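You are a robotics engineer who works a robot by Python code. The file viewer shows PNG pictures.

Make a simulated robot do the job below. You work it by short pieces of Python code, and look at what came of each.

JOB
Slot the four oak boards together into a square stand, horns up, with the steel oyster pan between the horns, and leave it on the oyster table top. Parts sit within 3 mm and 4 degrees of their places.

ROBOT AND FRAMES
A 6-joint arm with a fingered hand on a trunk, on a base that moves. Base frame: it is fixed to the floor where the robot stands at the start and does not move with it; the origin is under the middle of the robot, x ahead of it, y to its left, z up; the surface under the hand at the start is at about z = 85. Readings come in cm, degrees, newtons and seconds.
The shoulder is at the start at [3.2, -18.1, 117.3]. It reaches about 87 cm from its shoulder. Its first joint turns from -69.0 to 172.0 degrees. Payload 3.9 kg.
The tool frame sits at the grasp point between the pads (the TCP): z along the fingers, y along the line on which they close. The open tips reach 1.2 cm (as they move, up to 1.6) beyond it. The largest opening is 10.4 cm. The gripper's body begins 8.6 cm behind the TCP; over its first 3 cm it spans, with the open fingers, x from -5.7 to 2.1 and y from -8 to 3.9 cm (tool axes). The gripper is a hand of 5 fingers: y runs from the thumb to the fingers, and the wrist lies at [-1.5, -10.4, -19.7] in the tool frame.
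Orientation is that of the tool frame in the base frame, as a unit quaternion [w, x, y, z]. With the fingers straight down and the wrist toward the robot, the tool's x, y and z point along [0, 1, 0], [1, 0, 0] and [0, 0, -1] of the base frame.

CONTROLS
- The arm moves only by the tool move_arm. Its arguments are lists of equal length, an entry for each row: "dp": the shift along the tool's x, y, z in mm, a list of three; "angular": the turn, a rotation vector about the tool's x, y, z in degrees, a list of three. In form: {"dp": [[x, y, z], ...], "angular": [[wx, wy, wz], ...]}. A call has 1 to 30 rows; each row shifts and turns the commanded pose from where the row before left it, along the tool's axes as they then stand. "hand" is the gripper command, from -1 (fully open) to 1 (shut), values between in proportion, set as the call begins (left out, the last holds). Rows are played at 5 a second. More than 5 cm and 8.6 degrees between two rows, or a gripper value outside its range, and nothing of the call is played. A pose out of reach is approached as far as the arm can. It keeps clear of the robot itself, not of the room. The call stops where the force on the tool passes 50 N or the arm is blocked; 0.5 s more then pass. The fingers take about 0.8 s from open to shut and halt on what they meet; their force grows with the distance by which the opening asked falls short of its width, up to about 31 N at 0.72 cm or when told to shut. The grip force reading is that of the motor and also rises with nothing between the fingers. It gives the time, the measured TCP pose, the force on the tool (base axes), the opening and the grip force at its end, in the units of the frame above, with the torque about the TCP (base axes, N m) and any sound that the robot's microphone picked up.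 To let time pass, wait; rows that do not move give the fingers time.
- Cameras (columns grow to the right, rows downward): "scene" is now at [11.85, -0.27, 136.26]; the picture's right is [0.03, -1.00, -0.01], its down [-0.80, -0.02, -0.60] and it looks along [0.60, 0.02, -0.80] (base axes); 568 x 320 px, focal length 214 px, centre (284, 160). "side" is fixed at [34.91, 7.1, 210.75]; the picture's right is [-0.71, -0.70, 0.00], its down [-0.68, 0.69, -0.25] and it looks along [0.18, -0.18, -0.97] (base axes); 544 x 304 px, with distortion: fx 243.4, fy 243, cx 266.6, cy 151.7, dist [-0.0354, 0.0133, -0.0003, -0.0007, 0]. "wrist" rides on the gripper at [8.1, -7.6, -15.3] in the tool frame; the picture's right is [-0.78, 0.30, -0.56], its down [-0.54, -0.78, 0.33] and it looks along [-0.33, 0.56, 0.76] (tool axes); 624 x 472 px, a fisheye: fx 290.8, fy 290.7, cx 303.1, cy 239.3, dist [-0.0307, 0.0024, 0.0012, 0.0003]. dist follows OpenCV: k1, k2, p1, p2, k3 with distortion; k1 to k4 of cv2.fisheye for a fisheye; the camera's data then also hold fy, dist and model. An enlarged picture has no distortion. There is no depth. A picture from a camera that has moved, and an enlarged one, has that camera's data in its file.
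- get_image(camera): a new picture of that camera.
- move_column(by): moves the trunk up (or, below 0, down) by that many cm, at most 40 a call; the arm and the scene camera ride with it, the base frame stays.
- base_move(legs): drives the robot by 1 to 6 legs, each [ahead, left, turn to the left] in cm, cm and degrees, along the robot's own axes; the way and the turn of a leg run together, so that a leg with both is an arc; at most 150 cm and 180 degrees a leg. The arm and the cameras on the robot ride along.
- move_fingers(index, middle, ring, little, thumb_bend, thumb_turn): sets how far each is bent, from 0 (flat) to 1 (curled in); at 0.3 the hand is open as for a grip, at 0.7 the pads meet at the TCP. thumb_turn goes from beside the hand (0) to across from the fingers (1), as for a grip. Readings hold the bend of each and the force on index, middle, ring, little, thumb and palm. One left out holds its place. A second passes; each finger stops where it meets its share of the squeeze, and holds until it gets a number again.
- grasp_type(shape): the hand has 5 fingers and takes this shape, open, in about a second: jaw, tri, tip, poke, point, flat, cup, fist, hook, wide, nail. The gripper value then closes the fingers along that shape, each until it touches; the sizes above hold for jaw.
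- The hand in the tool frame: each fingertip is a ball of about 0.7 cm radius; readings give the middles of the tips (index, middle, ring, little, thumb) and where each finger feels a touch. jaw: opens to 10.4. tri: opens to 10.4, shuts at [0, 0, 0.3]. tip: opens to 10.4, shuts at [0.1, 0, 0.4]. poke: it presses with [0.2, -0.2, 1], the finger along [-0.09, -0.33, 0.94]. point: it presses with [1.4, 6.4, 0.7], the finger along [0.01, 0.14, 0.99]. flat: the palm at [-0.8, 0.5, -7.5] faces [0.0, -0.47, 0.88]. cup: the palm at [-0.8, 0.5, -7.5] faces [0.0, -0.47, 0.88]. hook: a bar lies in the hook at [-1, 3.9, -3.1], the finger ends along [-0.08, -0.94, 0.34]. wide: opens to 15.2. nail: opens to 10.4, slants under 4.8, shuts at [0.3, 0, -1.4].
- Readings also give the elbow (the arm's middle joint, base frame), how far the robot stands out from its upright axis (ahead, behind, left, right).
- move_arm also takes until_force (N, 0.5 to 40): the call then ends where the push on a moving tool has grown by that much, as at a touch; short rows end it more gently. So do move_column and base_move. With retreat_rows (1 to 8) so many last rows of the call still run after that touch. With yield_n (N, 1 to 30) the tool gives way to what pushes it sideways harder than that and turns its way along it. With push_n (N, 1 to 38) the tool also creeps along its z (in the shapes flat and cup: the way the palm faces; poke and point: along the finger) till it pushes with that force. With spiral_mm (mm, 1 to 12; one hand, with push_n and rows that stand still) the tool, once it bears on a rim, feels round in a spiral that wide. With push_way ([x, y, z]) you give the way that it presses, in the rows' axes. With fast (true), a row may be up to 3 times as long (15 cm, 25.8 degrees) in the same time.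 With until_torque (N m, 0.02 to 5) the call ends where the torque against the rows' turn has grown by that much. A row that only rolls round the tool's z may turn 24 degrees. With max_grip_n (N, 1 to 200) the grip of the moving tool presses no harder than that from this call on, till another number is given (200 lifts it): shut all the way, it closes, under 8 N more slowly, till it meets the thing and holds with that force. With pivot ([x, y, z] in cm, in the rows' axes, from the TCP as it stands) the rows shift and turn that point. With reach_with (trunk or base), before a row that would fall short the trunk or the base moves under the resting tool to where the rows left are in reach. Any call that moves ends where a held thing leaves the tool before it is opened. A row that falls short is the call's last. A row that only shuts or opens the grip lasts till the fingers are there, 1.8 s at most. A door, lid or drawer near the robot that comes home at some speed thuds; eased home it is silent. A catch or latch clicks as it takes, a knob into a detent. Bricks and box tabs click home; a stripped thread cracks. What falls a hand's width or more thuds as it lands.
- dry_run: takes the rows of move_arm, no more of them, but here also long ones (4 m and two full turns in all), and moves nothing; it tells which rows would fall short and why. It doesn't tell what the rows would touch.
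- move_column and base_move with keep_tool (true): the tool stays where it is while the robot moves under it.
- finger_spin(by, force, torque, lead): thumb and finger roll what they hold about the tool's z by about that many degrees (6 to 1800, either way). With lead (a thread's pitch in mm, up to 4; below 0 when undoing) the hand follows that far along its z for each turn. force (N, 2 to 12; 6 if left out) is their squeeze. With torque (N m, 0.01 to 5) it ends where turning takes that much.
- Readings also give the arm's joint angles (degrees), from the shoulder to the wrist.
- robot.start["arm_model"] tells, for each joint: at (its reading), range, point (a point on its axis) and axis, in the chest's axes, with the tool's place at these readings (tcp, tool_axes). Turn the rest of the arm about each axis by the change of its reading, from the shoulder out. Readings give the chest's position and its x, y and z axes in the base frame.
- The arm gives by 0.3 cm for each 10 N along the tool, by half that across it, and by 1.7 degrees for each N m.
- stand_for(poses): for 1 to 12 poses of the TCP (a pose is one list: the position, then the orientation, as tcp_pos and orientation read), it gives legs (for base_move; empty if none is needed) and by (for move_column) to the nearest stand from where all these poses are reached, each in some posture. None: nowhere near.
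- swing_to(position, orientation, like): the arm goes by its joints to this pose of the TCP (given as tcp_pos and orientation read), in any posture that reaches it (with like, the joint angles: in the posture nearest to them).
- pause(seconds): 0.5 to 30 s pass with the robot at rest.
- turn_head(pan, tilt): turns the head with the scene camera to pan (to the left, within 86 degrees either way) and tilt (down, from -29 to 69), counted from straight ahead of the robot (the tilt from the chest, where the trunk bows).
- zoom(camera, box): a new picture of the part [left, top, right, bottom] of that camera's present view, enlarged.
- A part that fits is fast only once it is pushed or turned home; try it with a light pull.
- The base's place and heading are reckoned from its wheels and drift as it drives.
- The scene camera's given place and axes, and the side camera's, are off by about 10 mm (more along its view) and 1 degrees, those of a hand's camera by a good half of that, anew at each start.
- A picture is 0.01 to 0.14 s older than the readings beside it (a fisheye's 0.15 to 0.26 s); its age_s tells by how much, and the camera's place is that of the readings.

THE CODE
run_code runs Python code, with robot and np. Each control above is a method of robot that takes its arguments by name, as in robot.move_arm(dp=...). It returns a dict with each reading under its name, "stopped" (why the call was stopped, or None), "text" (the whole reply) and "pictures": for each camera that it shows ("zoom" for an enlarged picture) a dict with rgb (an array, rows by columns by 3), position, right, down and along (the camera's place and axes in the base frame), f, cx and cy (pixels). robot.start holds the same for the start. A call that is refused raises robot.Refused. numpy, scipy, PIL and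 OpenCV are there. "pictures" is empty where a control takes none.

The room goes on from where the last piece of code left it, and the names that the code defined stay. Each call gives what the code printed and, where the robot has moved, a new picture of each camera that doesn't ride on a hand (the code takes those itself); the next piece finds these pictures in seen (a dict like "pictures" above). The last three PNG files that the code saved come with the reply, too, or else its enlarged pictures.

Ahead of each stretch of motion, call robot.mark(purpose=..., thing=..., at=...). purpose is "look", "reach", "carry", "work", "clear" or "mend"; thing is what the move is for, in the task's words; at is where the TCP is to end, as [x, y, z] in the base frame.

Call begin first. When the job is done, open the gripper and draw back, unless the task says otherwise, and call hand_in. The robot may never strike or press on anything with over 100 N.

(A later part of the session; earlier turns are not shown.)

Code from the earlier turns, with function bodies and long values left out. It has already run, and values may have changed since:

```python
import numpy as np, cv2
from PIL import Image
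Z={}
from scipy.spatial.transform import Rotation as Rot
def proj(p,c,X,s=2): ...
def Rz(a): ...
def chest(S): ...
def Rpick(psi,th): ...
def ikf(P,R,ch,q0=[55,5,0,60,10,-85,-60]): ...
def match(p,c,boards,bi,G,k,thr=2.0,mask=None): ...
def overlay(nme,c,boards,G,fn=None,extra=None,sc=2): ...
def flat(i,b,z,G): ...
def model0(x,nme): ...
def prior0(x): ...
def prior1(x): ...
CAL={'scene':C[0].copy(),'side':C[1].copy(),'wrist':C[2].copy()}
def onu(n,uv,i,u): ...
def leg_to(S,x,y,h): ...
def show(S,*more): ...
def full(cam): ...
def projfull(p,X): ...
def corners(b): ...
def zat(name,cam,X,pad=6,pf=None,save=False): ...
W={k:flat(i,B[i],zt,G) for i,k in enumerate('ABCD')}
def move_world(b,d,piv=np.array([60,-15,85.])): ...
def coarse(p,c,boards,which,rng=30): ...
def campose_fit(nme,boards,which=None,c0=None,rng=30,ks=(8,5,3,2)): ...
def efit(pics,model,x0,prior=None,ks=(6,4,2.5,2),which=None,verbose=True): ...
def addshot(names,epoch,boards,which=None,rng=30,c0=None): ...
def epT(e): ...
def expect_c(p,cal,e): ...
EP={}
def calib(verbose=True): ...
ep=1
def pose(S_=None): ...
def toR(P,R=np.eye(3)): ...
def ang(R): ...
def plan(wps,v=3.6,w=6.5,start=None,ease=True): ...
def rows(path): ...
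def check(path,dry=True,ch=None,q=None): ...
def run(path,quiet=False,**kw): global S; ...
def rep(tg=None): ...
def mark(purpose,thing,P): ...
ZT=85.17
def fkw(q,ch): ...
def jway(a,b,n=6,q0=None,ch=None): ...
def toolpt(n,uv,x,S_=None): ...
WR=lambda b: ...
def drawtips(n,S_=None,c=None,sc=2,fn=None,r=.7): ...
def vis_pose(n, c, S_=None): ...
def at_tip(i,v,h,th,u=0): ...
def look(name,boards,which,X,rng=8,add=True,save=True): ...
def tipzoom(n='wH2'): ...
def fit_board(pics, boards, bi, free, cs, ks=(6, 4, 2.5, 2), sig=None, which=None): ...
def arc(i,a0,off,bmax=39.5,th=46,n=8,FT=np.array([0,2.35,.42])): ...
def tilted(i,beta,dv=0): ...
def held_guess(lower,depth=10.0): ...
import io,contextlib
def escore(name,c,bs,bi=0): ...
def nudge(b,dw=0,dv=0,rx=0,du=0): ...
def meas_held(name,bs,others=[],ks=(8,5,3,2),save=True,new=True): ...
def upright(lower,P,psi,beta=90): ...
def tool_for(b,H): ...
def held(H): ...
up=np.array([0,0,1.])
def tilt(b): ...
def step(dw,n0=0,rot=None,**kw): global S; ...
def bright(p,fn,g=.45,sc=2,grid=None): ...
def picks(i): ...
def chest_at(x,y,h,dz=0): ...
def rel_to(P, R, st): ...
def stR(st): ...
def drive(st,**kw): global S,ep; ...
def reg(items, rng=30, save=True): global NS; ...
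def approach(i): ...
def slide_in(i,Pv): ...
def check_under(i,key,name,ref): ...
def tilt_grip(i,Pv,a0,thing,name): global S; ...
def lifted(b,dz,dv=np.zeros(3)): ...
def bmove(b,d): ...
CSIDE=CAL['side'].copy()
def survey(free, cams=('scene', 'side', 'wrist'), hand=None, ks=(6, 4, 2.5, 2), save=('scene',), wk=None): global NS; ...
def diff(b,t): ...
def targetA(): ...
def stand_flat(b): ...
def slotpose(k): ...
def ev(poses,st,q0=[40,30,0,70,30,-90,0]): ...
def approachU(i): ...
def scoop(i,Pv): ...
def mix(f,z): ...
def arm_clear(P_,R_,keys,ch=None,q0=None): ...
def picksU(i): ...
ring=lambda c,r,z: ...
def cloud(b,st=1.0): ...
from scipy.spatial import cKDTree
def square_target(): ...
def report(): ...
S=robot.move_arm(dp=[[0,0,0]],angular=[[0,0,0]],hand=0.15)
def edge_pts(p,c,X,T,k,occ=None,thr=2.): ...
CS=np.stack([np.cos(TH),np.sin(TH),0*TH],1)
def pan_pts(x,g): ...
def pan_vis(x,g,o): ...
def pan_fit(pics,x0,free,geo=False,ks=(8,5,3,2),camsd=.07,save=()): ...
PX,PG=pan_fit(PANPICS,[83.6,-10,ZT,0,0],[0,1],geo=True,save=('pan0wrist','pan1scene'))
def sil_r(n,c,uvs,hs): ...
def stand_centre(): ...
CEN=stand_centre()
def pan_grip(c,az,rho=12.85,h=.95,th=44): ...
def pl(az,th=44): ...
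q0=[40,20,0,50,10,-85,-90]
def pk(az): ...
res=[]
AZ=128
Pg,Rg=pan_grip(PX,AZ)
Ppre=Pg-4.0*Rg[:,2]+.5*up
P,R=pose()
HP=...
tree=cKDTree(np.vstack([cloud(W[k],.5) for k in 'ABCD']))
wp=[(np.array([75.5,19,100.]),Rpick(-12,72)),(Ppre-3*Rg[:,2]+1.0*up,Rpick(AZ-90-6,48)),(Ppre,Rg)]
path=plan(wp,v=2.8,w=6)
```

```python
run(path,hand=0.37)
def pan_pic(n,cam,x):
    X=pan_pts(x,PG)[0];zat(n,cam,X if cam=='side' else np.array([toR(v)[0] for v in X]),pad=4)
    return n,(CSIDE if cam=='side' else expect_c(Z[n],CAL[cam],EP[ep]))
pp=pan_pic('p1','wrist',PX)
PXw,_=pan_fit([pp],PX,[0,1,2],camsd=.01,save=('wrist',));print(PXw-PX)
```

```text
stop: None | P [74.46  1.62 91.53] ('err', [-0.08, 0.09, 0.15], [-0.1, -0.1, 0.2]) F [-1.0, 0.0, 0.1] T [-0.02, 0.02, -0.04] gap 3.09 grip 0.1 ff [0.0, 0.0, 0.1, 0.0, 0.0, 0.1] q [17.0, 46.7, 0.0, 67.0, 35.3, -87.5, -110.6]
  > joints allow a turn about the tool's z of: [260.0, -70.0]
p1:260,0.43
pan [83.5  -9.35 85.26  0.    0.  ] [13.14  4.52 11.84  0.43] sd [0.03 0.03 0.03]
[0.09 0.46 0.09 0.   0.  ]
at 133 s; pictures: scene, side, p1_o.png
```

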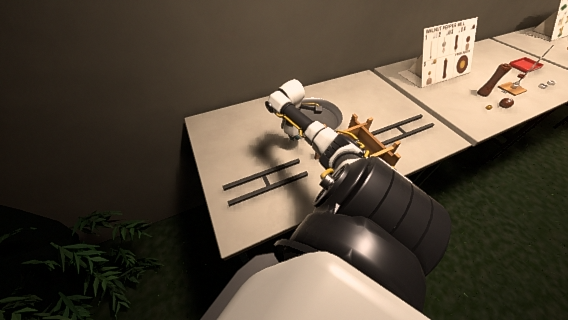

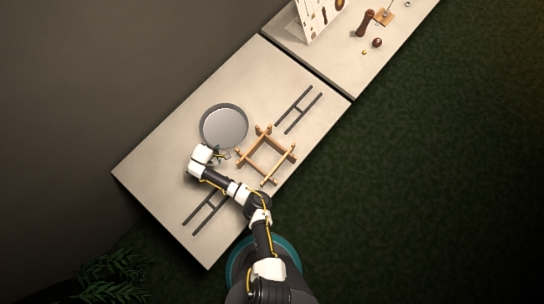

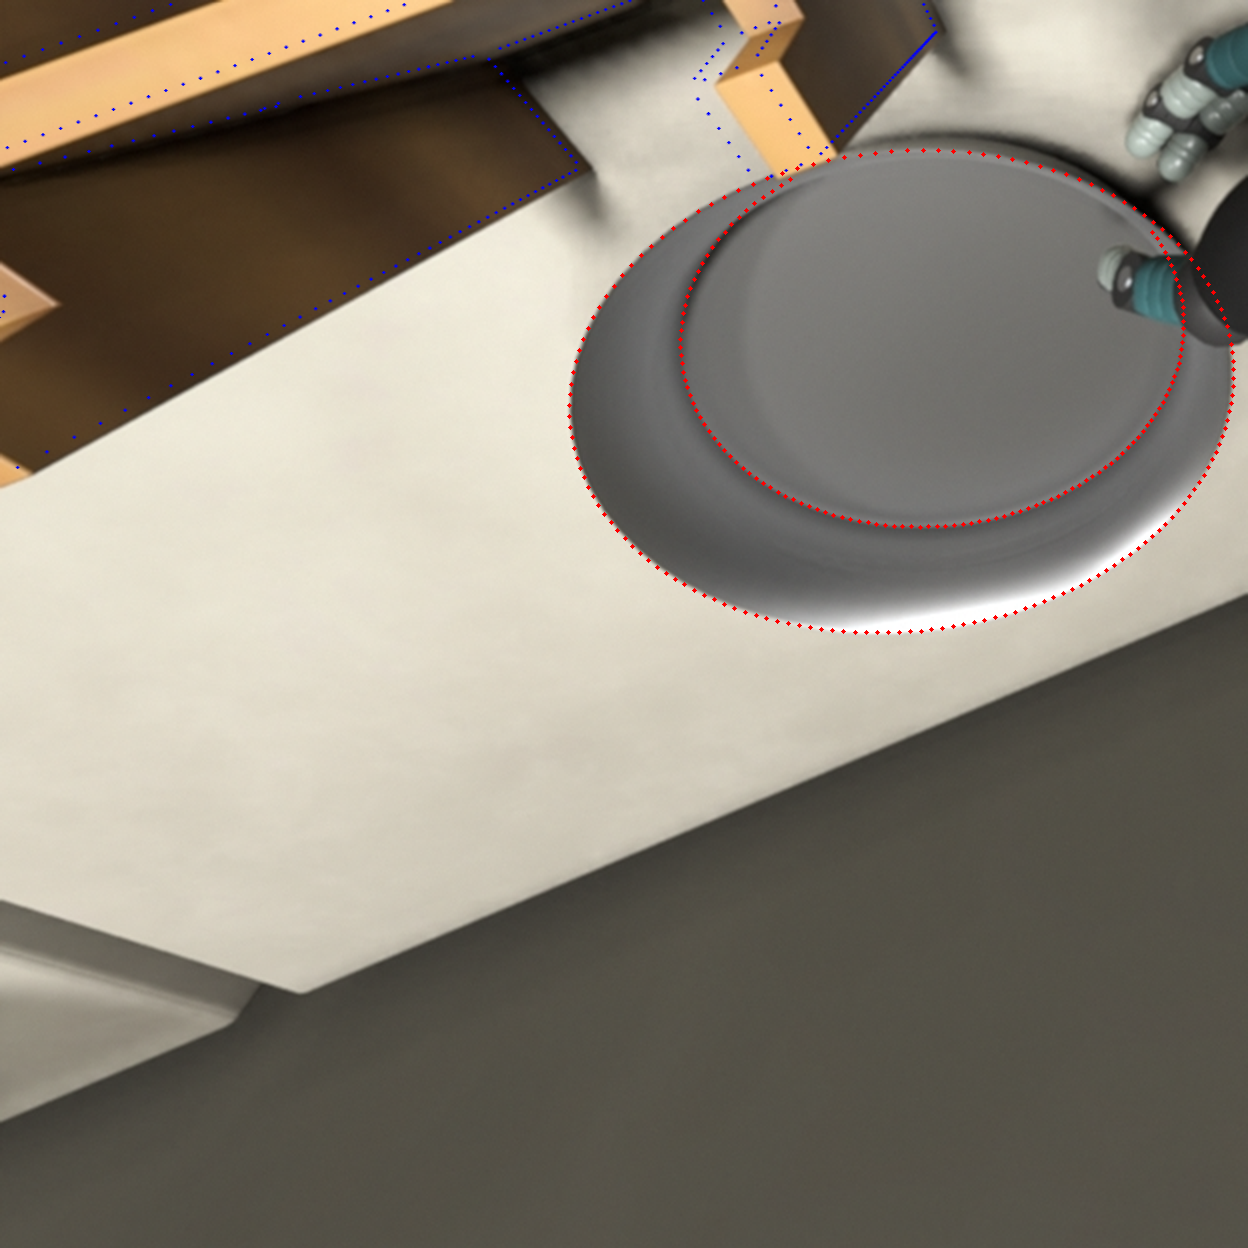

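```python
Pg,Rg=pan_grip(PXw,AZ,rho=12.68,h=1.0)
path=plan([(Pg-1.2*Rg[:,2]+.1*up,Rg),(Pg,Rg)],v=.6,ease=False)
run(path,until_force=5)
pp=pan_pic('p2','wrist',PXw)
PXw,_=pan_fit([pp],PXw,[0,1,2],camsd=.01)
def tips_vs_pan(x):
    P,R=pose();Rp=pan_pts(x,PG)[2]
    for j in (0,1,4):
        t=Rp.T@(P+R@S['fingertips'][j]-x[:3]);print('  tip',j,'rho %.2f h %.2f az %.1f'%(np.hypot(t[0],t[1]),t[2],np.degrees(np.arctan2(t[1],t[0]))))
tips_vs_pan(PXw);tipzoom()
```

```text
stop: None | P [76.87 -0.17 88.17] ('err', [0.36, 0.24, -0.07], [-0.0, 0.1, -0.0]) F [-0.5, -0.2, 0.2] T [0.0, -0.01, 0.01] gap 3.09 grip 0.1 ff [0.0, 0.4, 0.0, 0.1, 0.0, 0.0] q [29.4, 42.1, 0.0, 44.6, 28.1, -78.4, -121.7]
  > touch: [-, [-0.33, 2.19, 1.15], -, -, -]
  > joints allow a turn about the tool's z of: [80.0, -10.0]
p2:252,0.42
pan [83.48 -9.26 85.18  0.    0.  ] [13.14  4.52 11.84  0.43] sd [0.02 0.03 0.02]
  tip 0 rho 12.58 h 1.07 az 129.7
  tip 1 rho 12.64 h 1.05 az 121.7
  tip 4 rho 9.31 h 4.55 az 126.1
at 135 s; pictures: scene, side, wH2.png
```

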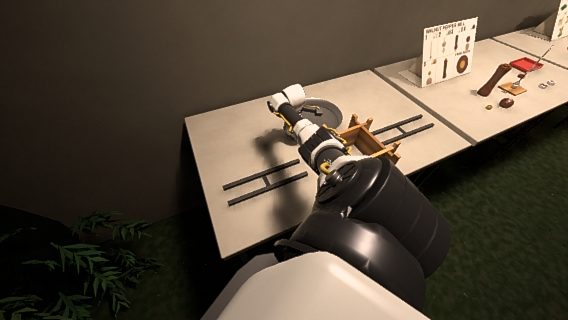

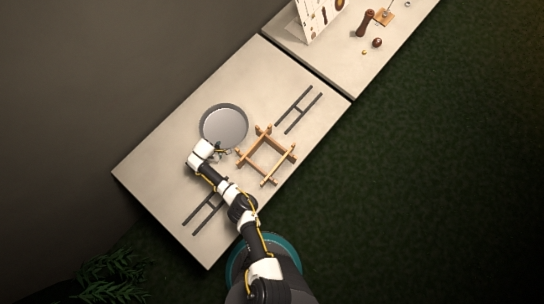

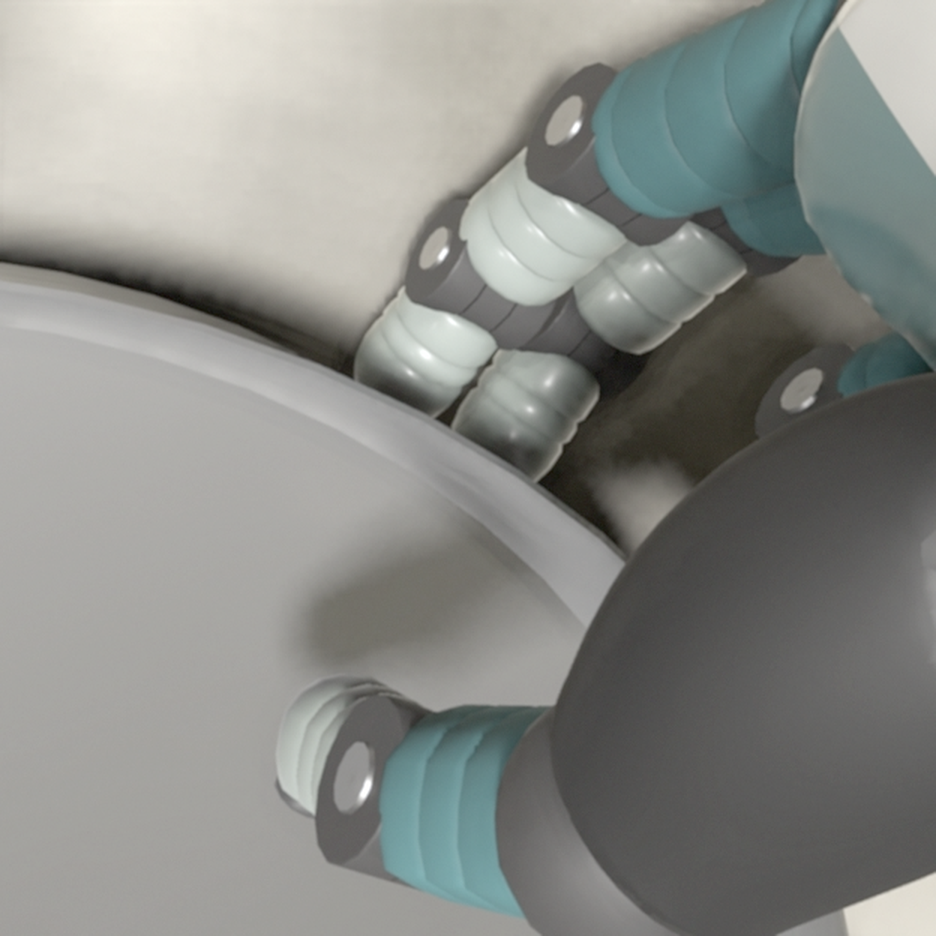

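```python
S=robot.move_arm(dp=[[0,0,0]],angular=[[0,0,0]],hand=1);rep();print(S['fingertips'])
pp=pan_pic('p3','wrist',PXw)
PXw,_=pan_fit([pp],PXw,[0,1,2,3,4],camsd=.01,ks=(16,10,6,3,2),save=('wrist',));tips_vs_pan(PXw);tipzoom()
```

```text
stop: None | P [76.72 -0.22 88.24]  F [-1.5, 1.9, 0.3] T [0.14, 0.1, -0.03] gap 1.07 grip 17.1 ff [5.3, 6.9, 0.0, 0.0, 11.2, 0.1] q [29.9, 42.1, 0.0, 43.8, 28.2, -78.5, -121.7]
  > mean force: [-0.36, 0.79, 0.08]
  > touch: [[0.7, 1.2, 0.82], [-0.44, 1.59, 1.03], -, -, [0.13, 0.38, 0.0]]
  > joints allow a turn about the tool's z of: [80.0, -10.0]
[[0.77, 1.41, 0.34], [-0.9, 1.79, 0.31], [-2.51, -0.6, -6.05], [-3.61, -0.7, -6.58], [0.12, -0.16, 0.11]]
p3:271,0.31
pan [83.56 -9.5  85.22  0.12 -0.43] [13.14  4.52 11.84  0.43] sd [0.02 0.02 0.02 0.11 0.1 ]
  tip 0 rho 12.27 h 1.81 az 130.0
  tip 1 rho 12.60 h 1.55 az 122.3
  tip 4 rho 11.33 h 3.09 az 126.8
at 137 s; pictures: scene, side, p3_o.png, wH2.png
```

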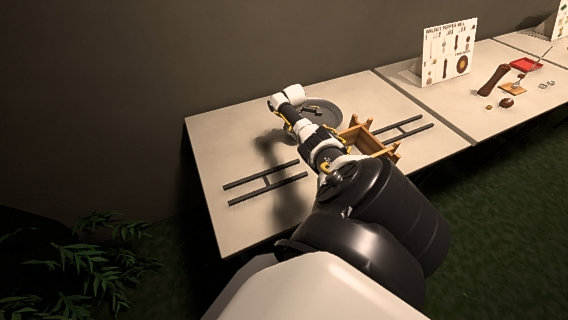

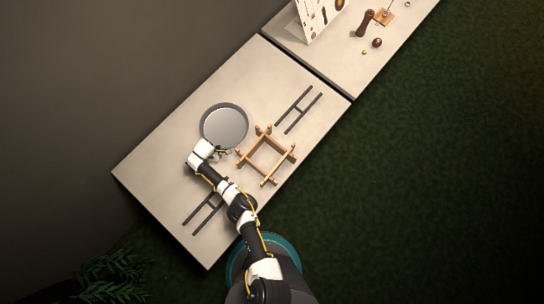

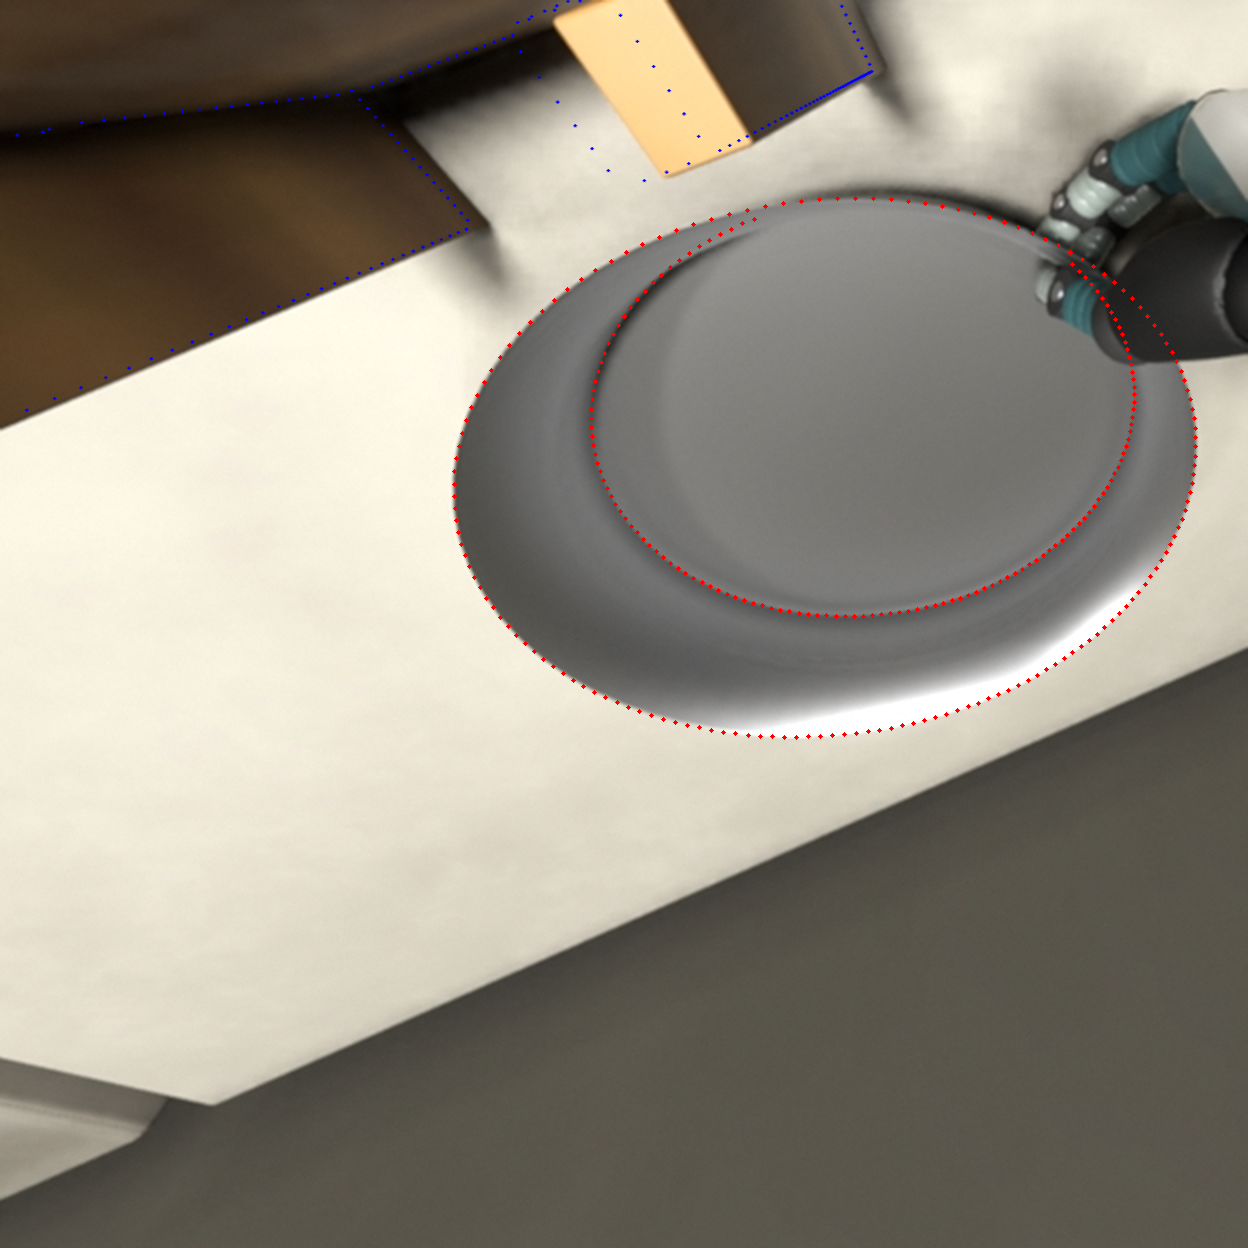

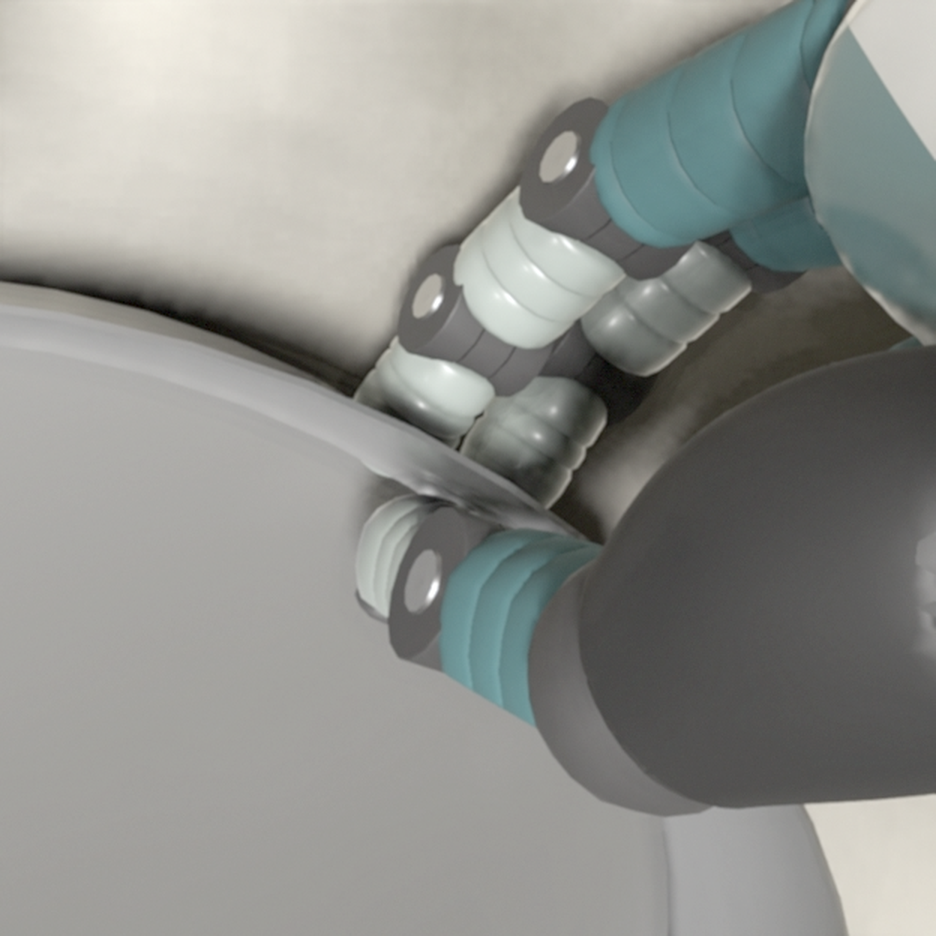

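```python
def pan_H(x):
    P,R=pose();return R.T@(x[:3]-P),R.T@pan_pts(x,PG)[2][:,2]
def pan_held(Hp,PR=None):
    P,R=PR or pose();n=R@Hp[1];a=np.cross(up,n);a=a/np.linalg.norm(a)*np.degrees(np.arcsin(np.linalg.norm(a)));return np.r_[P+R@Hp[0],a[:2]]
Hp=pan_H(PXw)
mark('carry','steel oyster pan',pan_grip(CEN,100)[0])
P,R=pose();r=rows(plan([(P+1.5*up,R)],v=.4,ease=False))
S=robot.move_arm(dp=r['dp']+[[0,0,0]]*3,angular=r['angular']+[[0,0,0]]*3);rep();print(S['fingertips'])
def pan_multi(name,Hp,sags=(0,3,6),save=True,az=None):
    P,R=pose();x0=pan_held(Hp);pp=pan_pic(name,'wrist',x0);res=[]
    for s in sags:
        D=Rot.from_rotvec(s*R[:,0]*SG,degrees=True).as_matrix();x=pan_held((R.T@D@R@(Hp[0]-[0,.8,.3])+[0,.8,.3],R.T@D@R@Hp[1]))
        with contextlib.redirect_stdout(io.StringIO()): x,_=pan_fit([pp],x,[0,1,2,3,4],camsd=.01,ks=(12,7,4,2))
        X,T,_=pan_pts(x,PG);ii,q,n=edge_pts(Z[name],pp[1],X,T,2);e=((proj(Z[name],pp[1],X[ii],1)-q)*n).sum(1);res.append((np.exp(-.5*(e/.6)**2).sum(),x))
    print([round(r[0]) for r in res]);x=max(res,key=lambda r:r[0])[1]
    x,_=pan_fit([pp],x,[0,1,2,3,4],camsd=.01,ks=(2,),save=('wrist',) if save else ());tips_vs_pan(x);return x
P,R=pose();SG=1 if np.cross(R[:,0],PXw[:3]-P)[2]<0 else -1
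PXw=pan_multi('p4',Hp)
```

```text
stop: None | P [76.79 -0.28 89.5 ]  F [0.1, -0.1, -3.9] T [0.27, 0.23, 0.06] gap 0.8 grip 31.2 ff [11.0, 14.9, 0.1, 0.0, 23.9, 0.0] q [27.6, 43.6, 0.0, 49.1, 30.3, -81.6, -119.9]
  > mean force: [-0.03, -0.03, -3.9]
  > touch: [[0.65, 1.2, 0.89], [-0.51, 1.22, 0.92], -, -, [0.13, 0.37, -0.16]]
  > joints allow a turn about the tool's z of: [90.0, -20.0]
[[0.81, 1.18, 0.4], [-0.89, 1.57, 0.16], [-2.48, -0.45, -6.46], [-3.72, -0.63, -6.98], [0.12, -0.16, 0.11]]
[195, 206, 89]
p4:259,0.35
pan [83.65 -9.77 85.62  1.97  1.37] [13.14  4.52 11.84  0.43] sd [0.02 0.03 0.02 0.13 0.12]
  tip 0 rho 12.37 h 2.25 az 129.7
  tip 1 rho 12.86 h 2.12 az 122.0
  tip 4 rho 11.67 h 3.44 az 126.4
at 139 s; pictures: scene, side, p4_o.png
```

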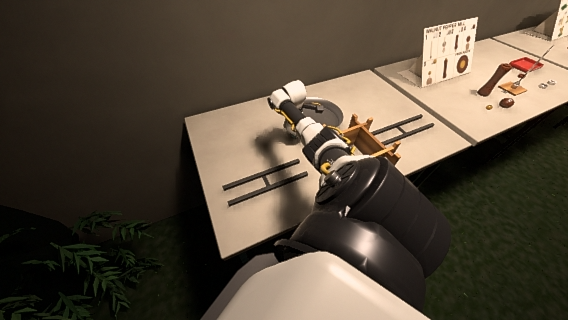

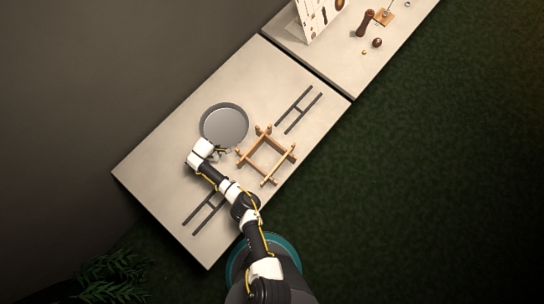

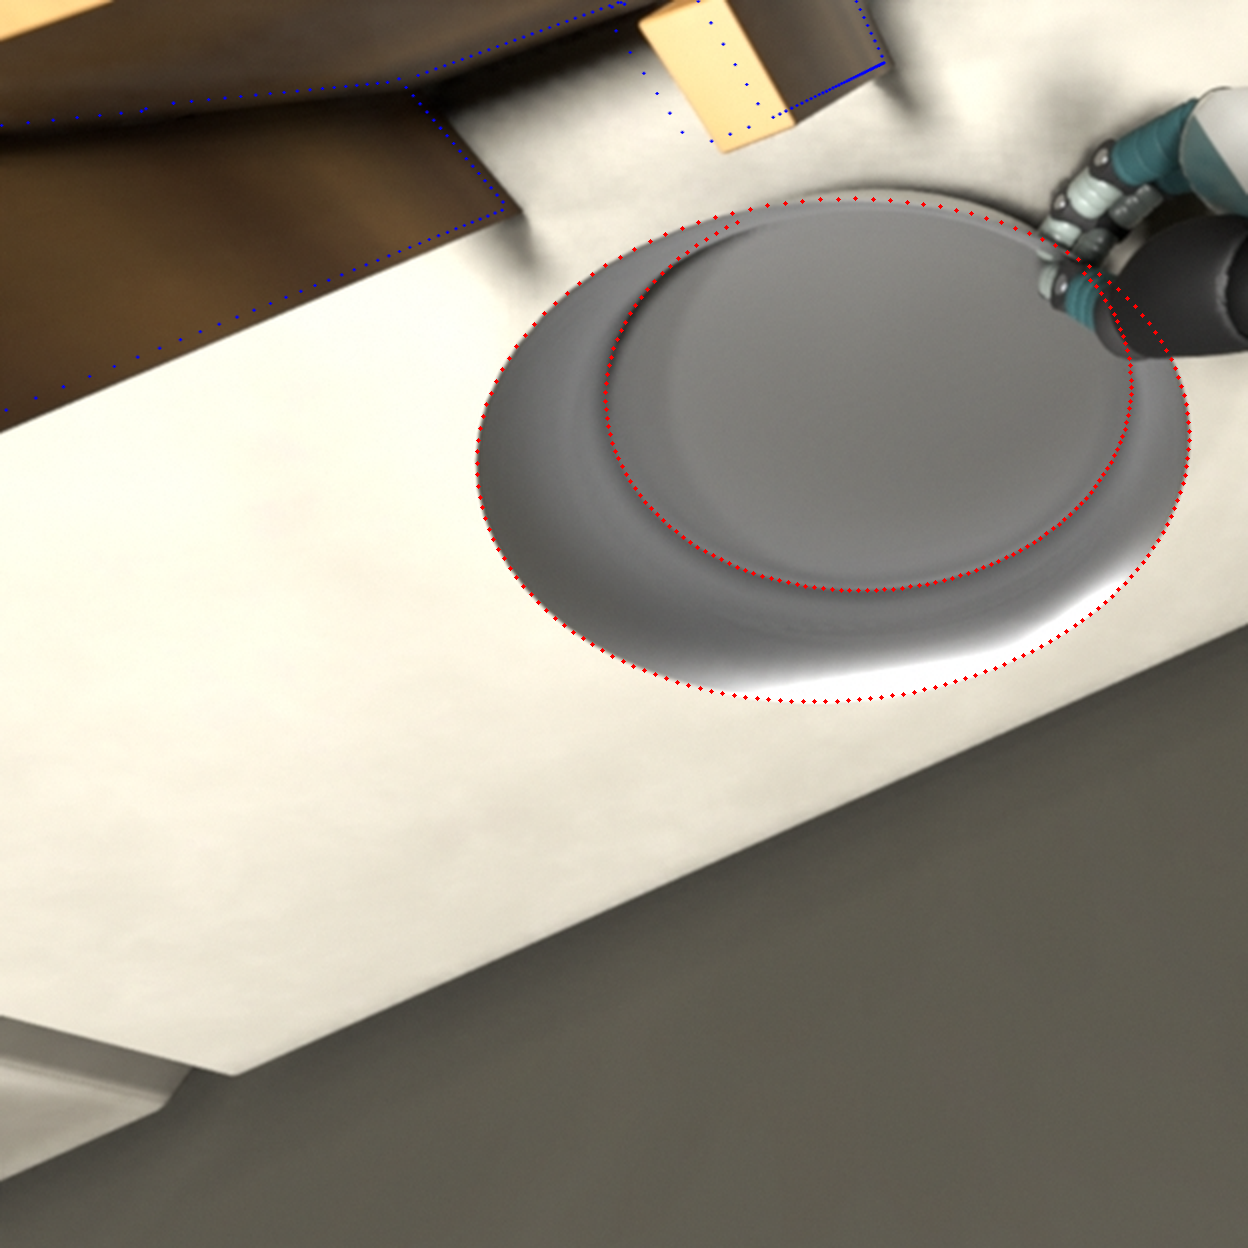

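```python
Hp=pan_H(PXw)
P,R=pose();piv=P+R@[0,.8,.3];D=Rot.from_rotvec(-SG*9*R[:,0],degrees=True).as_matrix()
tg=(piv+D@(P-piv)+.3*up,D@R);print(np.degrees(np.arcsin(-tg[1][2,2])))
r=rows(plan([tg],v=.4,w=1.8,ease=False))
S=robot.move_arm(dp=r['dp']+[[0,0,0]]*3,angular=r['angular']+[[0,0,0]]*3);rep();print(S['fingertips'])
PXw=pan_multi('p5',Hp,sags=(0,3,6,9,12));tipzoom()
def pan_low(x): return x[2]-11.4*np.sin(np.radians(np.hypot(x[3],x[4])))
print('lowest',pan_low(PXw)-ZT)
```

```text
35.64482642747539
stop: None | P [76.72 -0.24 89.82]  F [0.2, -0.1, -5.1] T [0.53, 0.39, -0.01] gap 0.81 grip 31.4 ff [15.5, 15.5, 0.0, 0.1, 29.3, 0.0] q [20.5, 42.6, 0.0, 58.1, 23.8, -79.2, -113.0]
  > mean force: [-0.17, -0.17, -5.24]
  > touch: [[0.85, 1.29, 1.0], [-0.62, 1.26, 0.97], -, -, [0.1, 0.02, -0.56]]
  > joints allow a turn about the tool's z of: [80.0, -40.0]
[[0.73, 1.36, 0.27], [-0.99, 1.59, 0.25], [-2.62, -0.42, -6.42], [-3.72, -0.63, -6.98], [0.0, -0.12, 0.13]]
[52, 165, 214, 214, 133]
p5:262,0.35
pan [83.51 -9.99 85.93  2.61 -1.92] [13.14  4.52 11.84  0.43] sd [0.02 0.03 0.02 0.13 0.12]
  tip 0 rho 12.50 h 2.44 az 127.7
  tip 1 rho 12.76 h 2.17 az 120.0
  tip 4 rho 11.78 h 3.69 az 123.8
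lowest 0.1193981621179745
at 141 s; pictures: scene, side, p5_o.png, wH2.png
```

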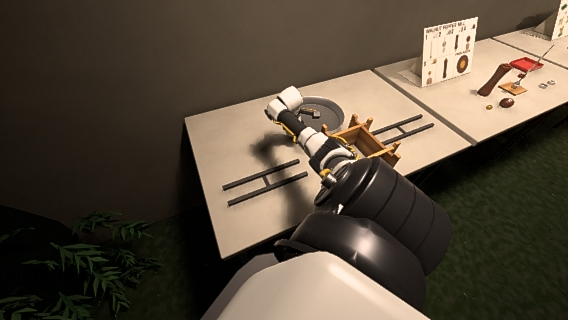

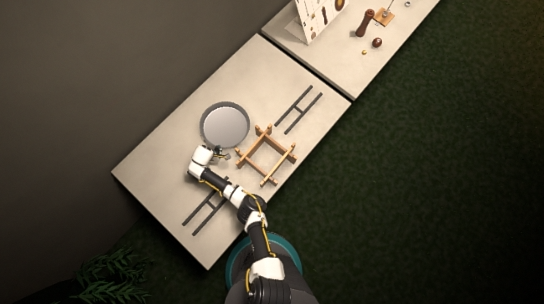

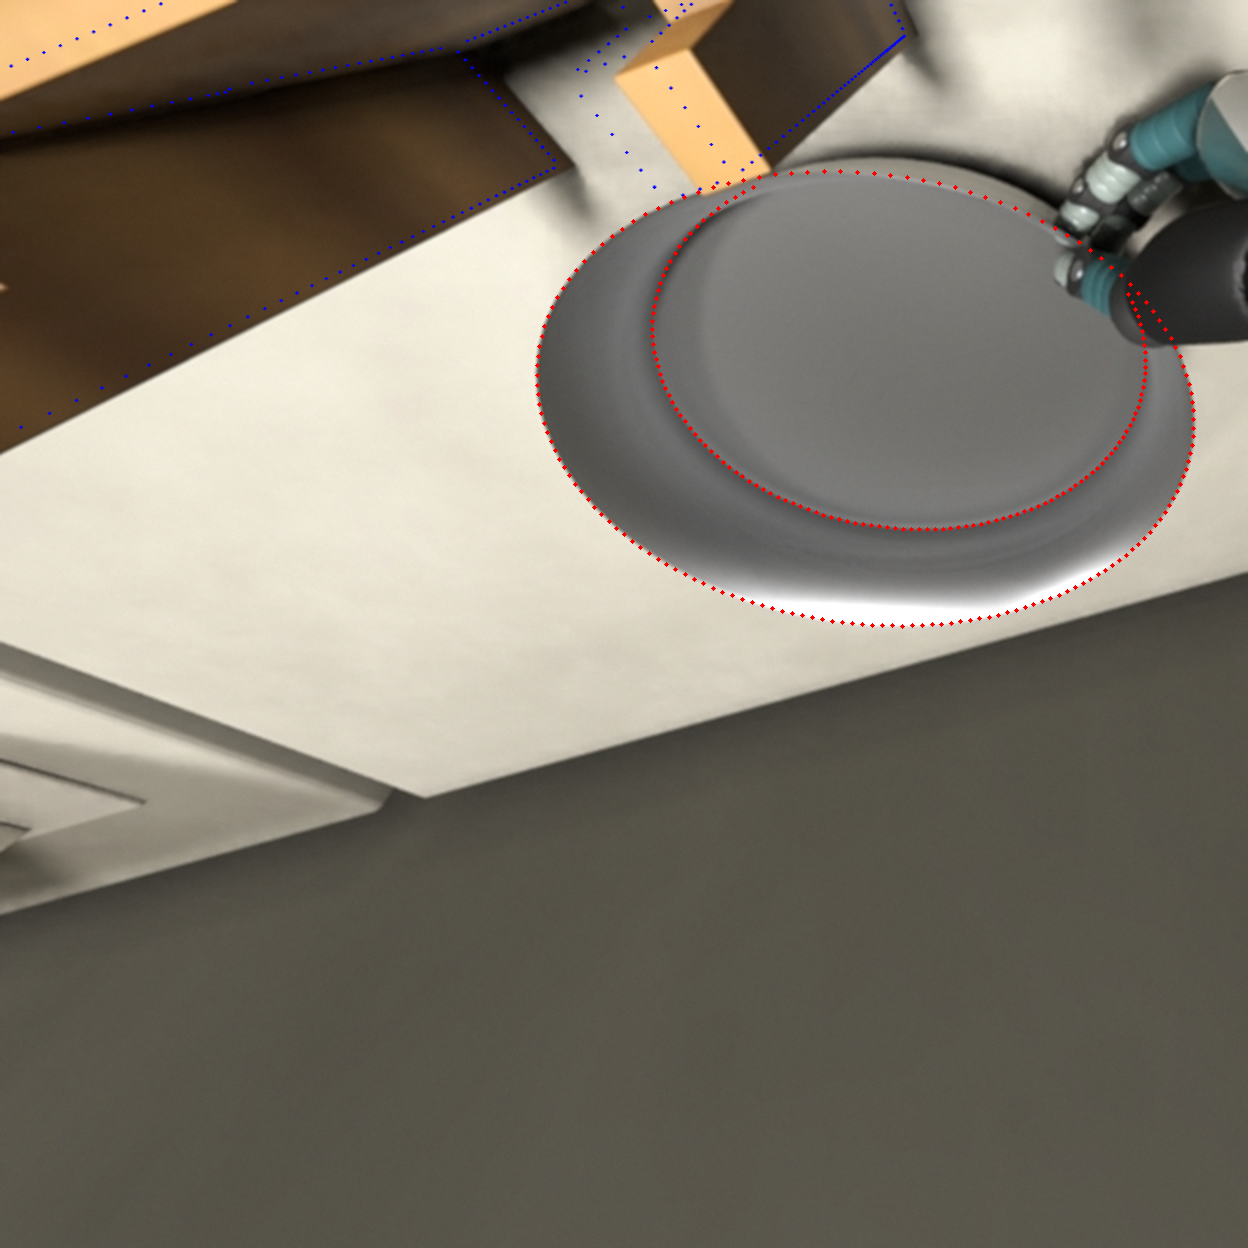

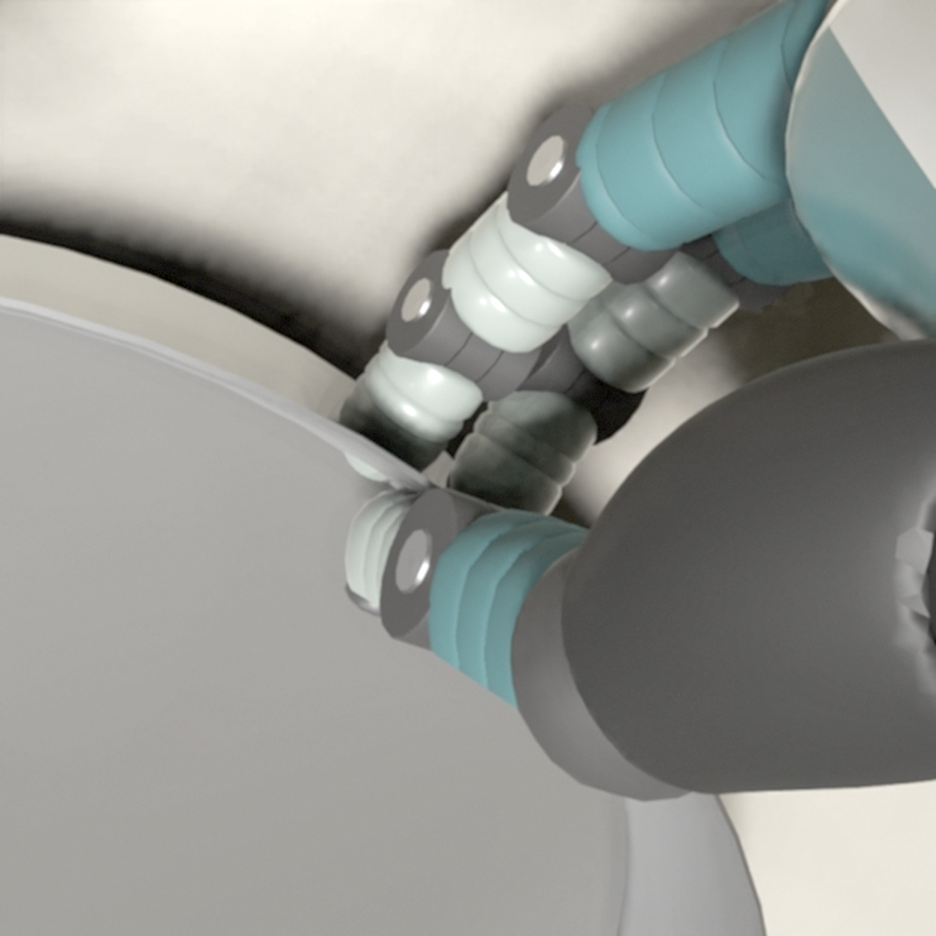

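```python
Hp=pan_H(PXw)
def level(Hp,centre,yaw=0,R=None):
    R=pose()[1] if R is None else R;n=R@Hp[1];a=np.cross(n,up);D=Rot.from_rotvec(a/np.linalg.norm(a)*np.arcsin(np.linalg.norm(a))).as_matrix()
    R2=Rz(yaw)@D@R;return np.array(centre)-R2@Hp[0],R2
run(plan([level(Hp,np.r_[PXw[:2],ZT+1.3])],v=.4,w=1.5,ease=False))
x1=pan_multi('p6',Hp,sags=(0,3),save=False);t1=S['t']
S=robot.pause(seconds=2.5);rep()
x2=pan_multi('p7',pan_H(x1),sags=(0,3),save=False);print(S['t']-t1,x2-x1,S['fingertips']);tipzoom()
```

```text
stop: None | P [76.85  0.08 90.09] ('err', [0.0, 0.15, -0.04], [-0.1, -0.4, 0.0]) F [-1.0, 0.2, -5.8] T [0.52, 0.35, 0.01] gap 0.81 grip 31.3 ff [15.0, 16.5, 0.0, 0.1, 29.1, 0.1] q [23.6, 40.6, 0.0, 55.1, 19.0, -80.9, -114.4]
  > touch: [[0.75, 1.22, 0.97], [-0.63, 1.33, 1.01], -, -, [0.09, 0.01, -0.68]]
  > joints allow a turn about the tool's z of: [210.0, -30.0]
[211, 95]
p6:255,0.34
pan [83.55 -9.95 86.49  0.46 -0.34] [13.14  4.52 11.84  0.43] sd [0.02 0.03 0.02 0.1  0.09]
  tip 0 rho 12.60 h 2.34 az 127.4
  tip 1 rho 12.78 h 2.03 az 119.9
  tip 4 rho 11.90 h 3.58 az 123.5
stop: None | P [76.66 -0.   90.1 ]  F [-0.7, -0.1, -5.2] T [0.56, 0.39, 0.05] gap 0.74 grip 31.0 ff [15.7, 17.5, 0.0, 0.0, 28.6, 0.1] q [23.5, 40.7, 0.0, 55.1, 19.1, -80.9, -114.4]
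  > mean force: [0.04, 0.29, -5.45]
  > touch: [[0.76, 1.34, 0.97], [-0.5, 1.31, 1.07], -, -, [0.09, -0.03, -0.56]]
[215, 74]
p7:252,0.33
pan [ 83.54 -10.    86.55  -1.21   1.33] [13.14  4.52 11.84  0.43] sd [0.02 0.02 0.02 0.09 0.08]
  tip 0 rho 12.60 h 2.39 az 128.8
  tip 1 rho 12.86 h 2.12 az 121.5
  tip 4 rho 12.05 h 3.57 az 124.9
2.5 [-0.01 -0.06  0.06 -1.67  1.66] [[0.77, 1.28, 0.31], [-0.87, 1.58, 0.3], [-2.62, -0.42, -6.42], [-3.72, -0.63, -6.98], [-0.02, -0.02, 0.08]]
at 144 s; pictures: scene, side, wH2.png
```

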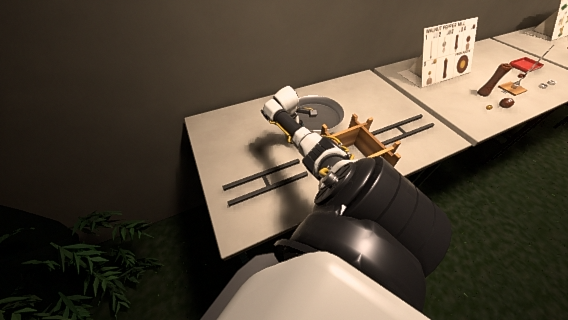

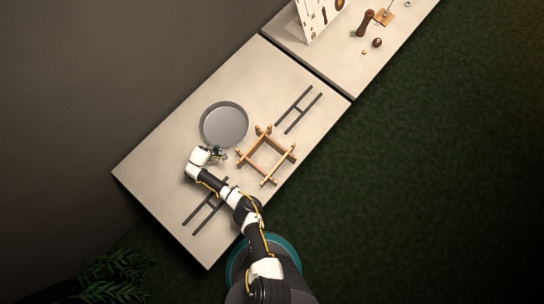

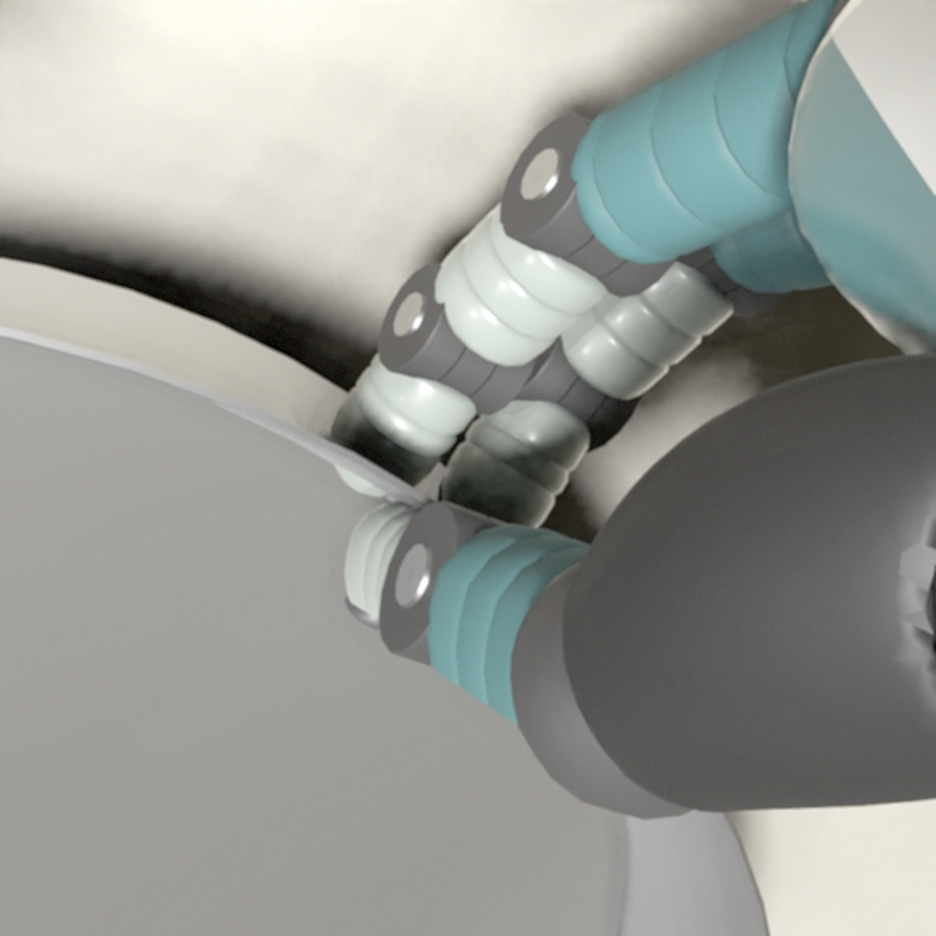

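```python
PXw=x2;Hp=pan_H(PXw)
def grip_az(PR,c): d=PR[0]-c;return np.degrees(np.arctan2(d[1],d[0]))
az0=grip_az(pose(),PXw[:3]);print(az0)
def pan_tool(c,az): 
    PR=level(Hp,c);return level(Hp,c,az-grip_az(PR,np.array(c)))
res=[]
for az in (96,104):
    ps=[pan_tool(CEN+dz*up,az) for dz in (0,4.8)]
    for x in (-16,-12,-8):
        for y in (30,36,42):
            for h in (30,34,38,42):
                res.append((ev(ps,(x,y,h),q0)[0],az,x,y,h))
print(sorted(res)[::-1][:16])
```

```text
124.534831239212
[(31, 104, -16, 42, 42), (23, 96, -12, 36, 42), (22, 104, -12, 36, 38), (22, 104, -16, 36, 42), (22, 96, -8, 36, 38), (20, 104, -8, 36, 34), (20, 104, -16, 42, 38), (20, 96, -16, 42, 42), (19, 104, -16, 42, 30), (18, 104, -12, 42, 34), (18, 104, -16, 42, 34), (18, 96, -8, 42, 34), (18, 96, -12, 42, 38), (17, 104, -8, 42, 30), (15, 96, -16, 36, 42), (15, 96, -16, 36, 34)]
at 144 s; pictures: none, as the robot has not moved
```

```python
stF=(-10,38,37);AZF=101
Tf=pan_tool(CEN+4.8*up,AZF);Tn=rel_to(*Tf,stF);cn=pan_held(Hp,Tn);print(cn,grip_az(Tn,cn[:3]),ev([pan_tool(CEN+dz*up,AZF) for dz in (0,4.8)],stF,q0)[0])
c0_=PXw[:3].copy()
wp=[pan_tool(np.r_[c0_[:2]+[.3,0],92],az0-2),pan_tool(np.r_[c0_[:2]+[-.2,-.6],99.5],az0-9),pan_tool(np.r_[c0_[:2]*.6+cn[:2]*.4,101],az0-18),Tn]
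path=plan(wp,v=1.3,w=2.5);check(path)
def pan_cloud(x):
    Rp=pan_pts(x,PG)[2];return np.vstack([CS*r+[0,0,h] for r,h in ((5,0),(8,0),(10,0),(11.3,0),(11.9,1),(12.05,2),(12.4,3),(13.14,4.5))])@Rp.T+x[:3]
print([round(float(tree.query(pan_cloud(pan_held(Hp,pr)))[0].min()),1) for pr in path])
print([round(float(tree.query(HP@r.T+p)[0].min()),1) for p,r in path])
```

```text
[ 69.88 -18.68 100.97  -0.    -0.  ] 97.68128020334268 24
rows 22 margins [33, 34, 32, 31, 29, 27, 25, 23, 21, 19, 18, 16, 15, 13, 12, 11, 11, 11, 13, 15, 19, 26, -20] end q [-17.  87.   0.  88.  71. -81. -65.] elbow [ 40.  -4. 132.]
would fall short: row 22 (row 22: the arm can't take that pose from this posture; short by 0.4 cm and 0.0 degrees; another posture of the arm reaches the last pose; with reach_with the robot looks for a place from which the rows are in reach)
fingertips at the last pose, as now bent (base frame): [[68.2, -5.0, 103.4], [69.8, -4.5, 103.1], [70.6, 0.3, 108.6], [71.7, 0.8, 109.0], [69.1, -5.4, 104.6]]
[3.4, 3.5, 3.5, 3.6, 3.6, 3.7, 3.7, 3.9, 4.5, 4.9, 5.1, 5.3, 5.1, 4.1, 3.1, 3.0, 3.0, 3.0, 3.0, 3.0, 3.0, 3.0, 3.0]
[5.1, 5.6, 6.5, 7.6, 8.8, 9.0, 9.1, 9.3, 9.5, 9.7, 10.0, 10.3, 10.2, 9.4, 8.4, 7.4, 6.5, 5.7, 5.1, 4.6, 4.3, 4.3, 4.3]
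at 144 s; pictures: scene, side
```

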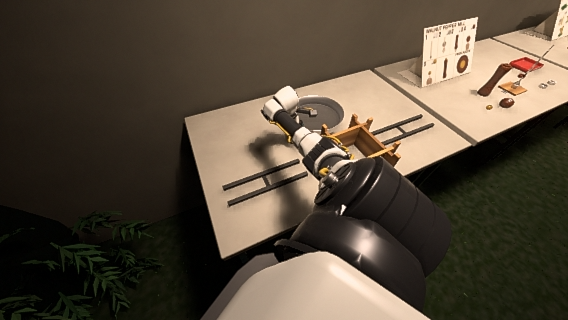

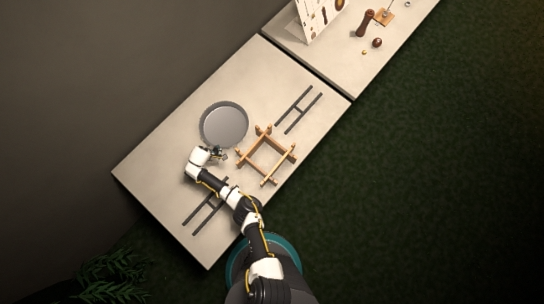

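```python
res=[]
for x in (-18,-15,-12):
    for y in (32,36,40,44):
        for h in (31,34,37,40):
            o=[ikf(*toR(*rel_to(*pan_tool(CEN+dz*up,AZF),(x,y,h))),chest(S),q0) for dz in (0,4.8)]
            res.append((int(min(min(r[1] for r in o),min(78-r[0][1] for r in o))),x,y,h,o[1][0].round(0).tolist()))
for r in sorted(res)[::-1][:8]: print(r)
```

```text
(19, -15, 44, 34, [33.0, 55.0, 0.0, 52.0, 26.0, -96.0, -102.0])
(19, -15, 44, 31, [42.0, 49.0, 0.0, 47.0, 17.0, -95.0, -106.0])
(19, -18, 40, 40, [32.0, 58.0, 0.0, 50.0, 28.0, -95.0, -99.0])
(16, -15, 44, 37, [23.0, 62.0, 0.0, 58.0, 37.0, -95.0, -97.0])
(16, -15, 40, 37, [23.0, 59.0, 0.0, 64.0, 35.0, -99.0, -92.0])
(16, -18, 36, 40, [32.0, 55.0, 0.0, 55.0, 27.0, -99.0, -95.0])
(16, -18, 36, 37, [40.0, 49.0, 0.0, 50.0, 18.0, -98.0, -99.0])
(16, -18, 36, 34, [47.0, 43.0, 0.0, 45.0, 11.0, -97.0, -102.0])
at 144 s; pictures: none, as the robot has not moved
```

```python
stF=(-15,42,34)
Tn=rel_to(*Tf,stF);cn=pan_held(Hp,Tn);print(cn)
wp=[pan_tool(np.r_[c0_[:2]+[.3,0],92],az0-3),pan_tool(np.r_[c0_[:2]+[-.4,-1.5],98.5],az0-11),Tn]
path=plan(wp,v=1.3,w=2.5);check(path,dry=False)
cl=[round(float(tree.query(pan_cloud(pan_held(Hp,pr)))[0].min()),1) for pr in path];print(cl)
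txt=robot.dry_run(**rows(path))['text'];print(txt[:60])
if min(cl)>2.5 and txt.startswith('every'):
    run(path);print(S['fingertips'])
    PXw=pan_multi('p8',Hp,sags=(0,3,-3));print('lowest',pan_low(PXw))
```

```text
[ 77.67 -19.36 100.97  -0.    -0.  ]
rows 18 margins [33, 34, 33, 31, 29, 27, 26, 24, 22, 20, 19, 18, 18, 17, 16, 16, 16, 16, 16] end q [  33.   53.    0.   56.   25.  -98. -100.] elbow [ 45.   8. 120.]
[3.4, 3.5, 3.5, 3.6, 3.6, 3.7, 3.7, 3.8, 4.3, 4.8, 4.7, 4.5, 4.1, 3.5, 2.8, 2.7, 2.9, 3.0, 3.0]
every row is in reach
fingertips at the last pose, as now be
stop: None | P [ 75.26  -7.35 104.93] ('err', [-0.16, 0.1, 0.36], [-0.7, -0.6, -0.1]) F [-0.1, -0.2, -4.8] T [0.71, 0.12, 0.0] gap 0.75 grip 31.3 ff [14.6, 17.5, 0.1, 0.0, 28.5, 0.1] q [29.8, 54.4, 0.0, 60.6, 26.7, -99.6, -96.9]
  > touch: [[0.63, 1.24, 0.96], [-0.35, 1.37, 1.14], -, -, [0.08, -0.05, -0.81]]
  > joints allow a turn about the tool's z of: [30.0, -30.0]
[[0.77, 1.28, 0.31], [-0.87, 1.58, 0.3], [-2.62, -0.42, -6.42], [-3.72, -0.63, -6.98], [0.06, -0.01, 0.17]]
[231, 226, 231]
p8:262,0.29
pan [ 77.44 -19.27 101.43  -1.53  -0.57] [13.14  4.52 11.84  0.43] sd [0.02 0.02 0.02 0.08 0.08]
  tip 0 rho 12.50 h 2.64 az 104.0
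  tip 1 rho 12.77 h 2.38 az 96.6
  tip 4 rho 11.87 h 3.75 az 100.5
lowest 101.10196558966403
at 148 s; pictures: scene, side, p8_o.png
```

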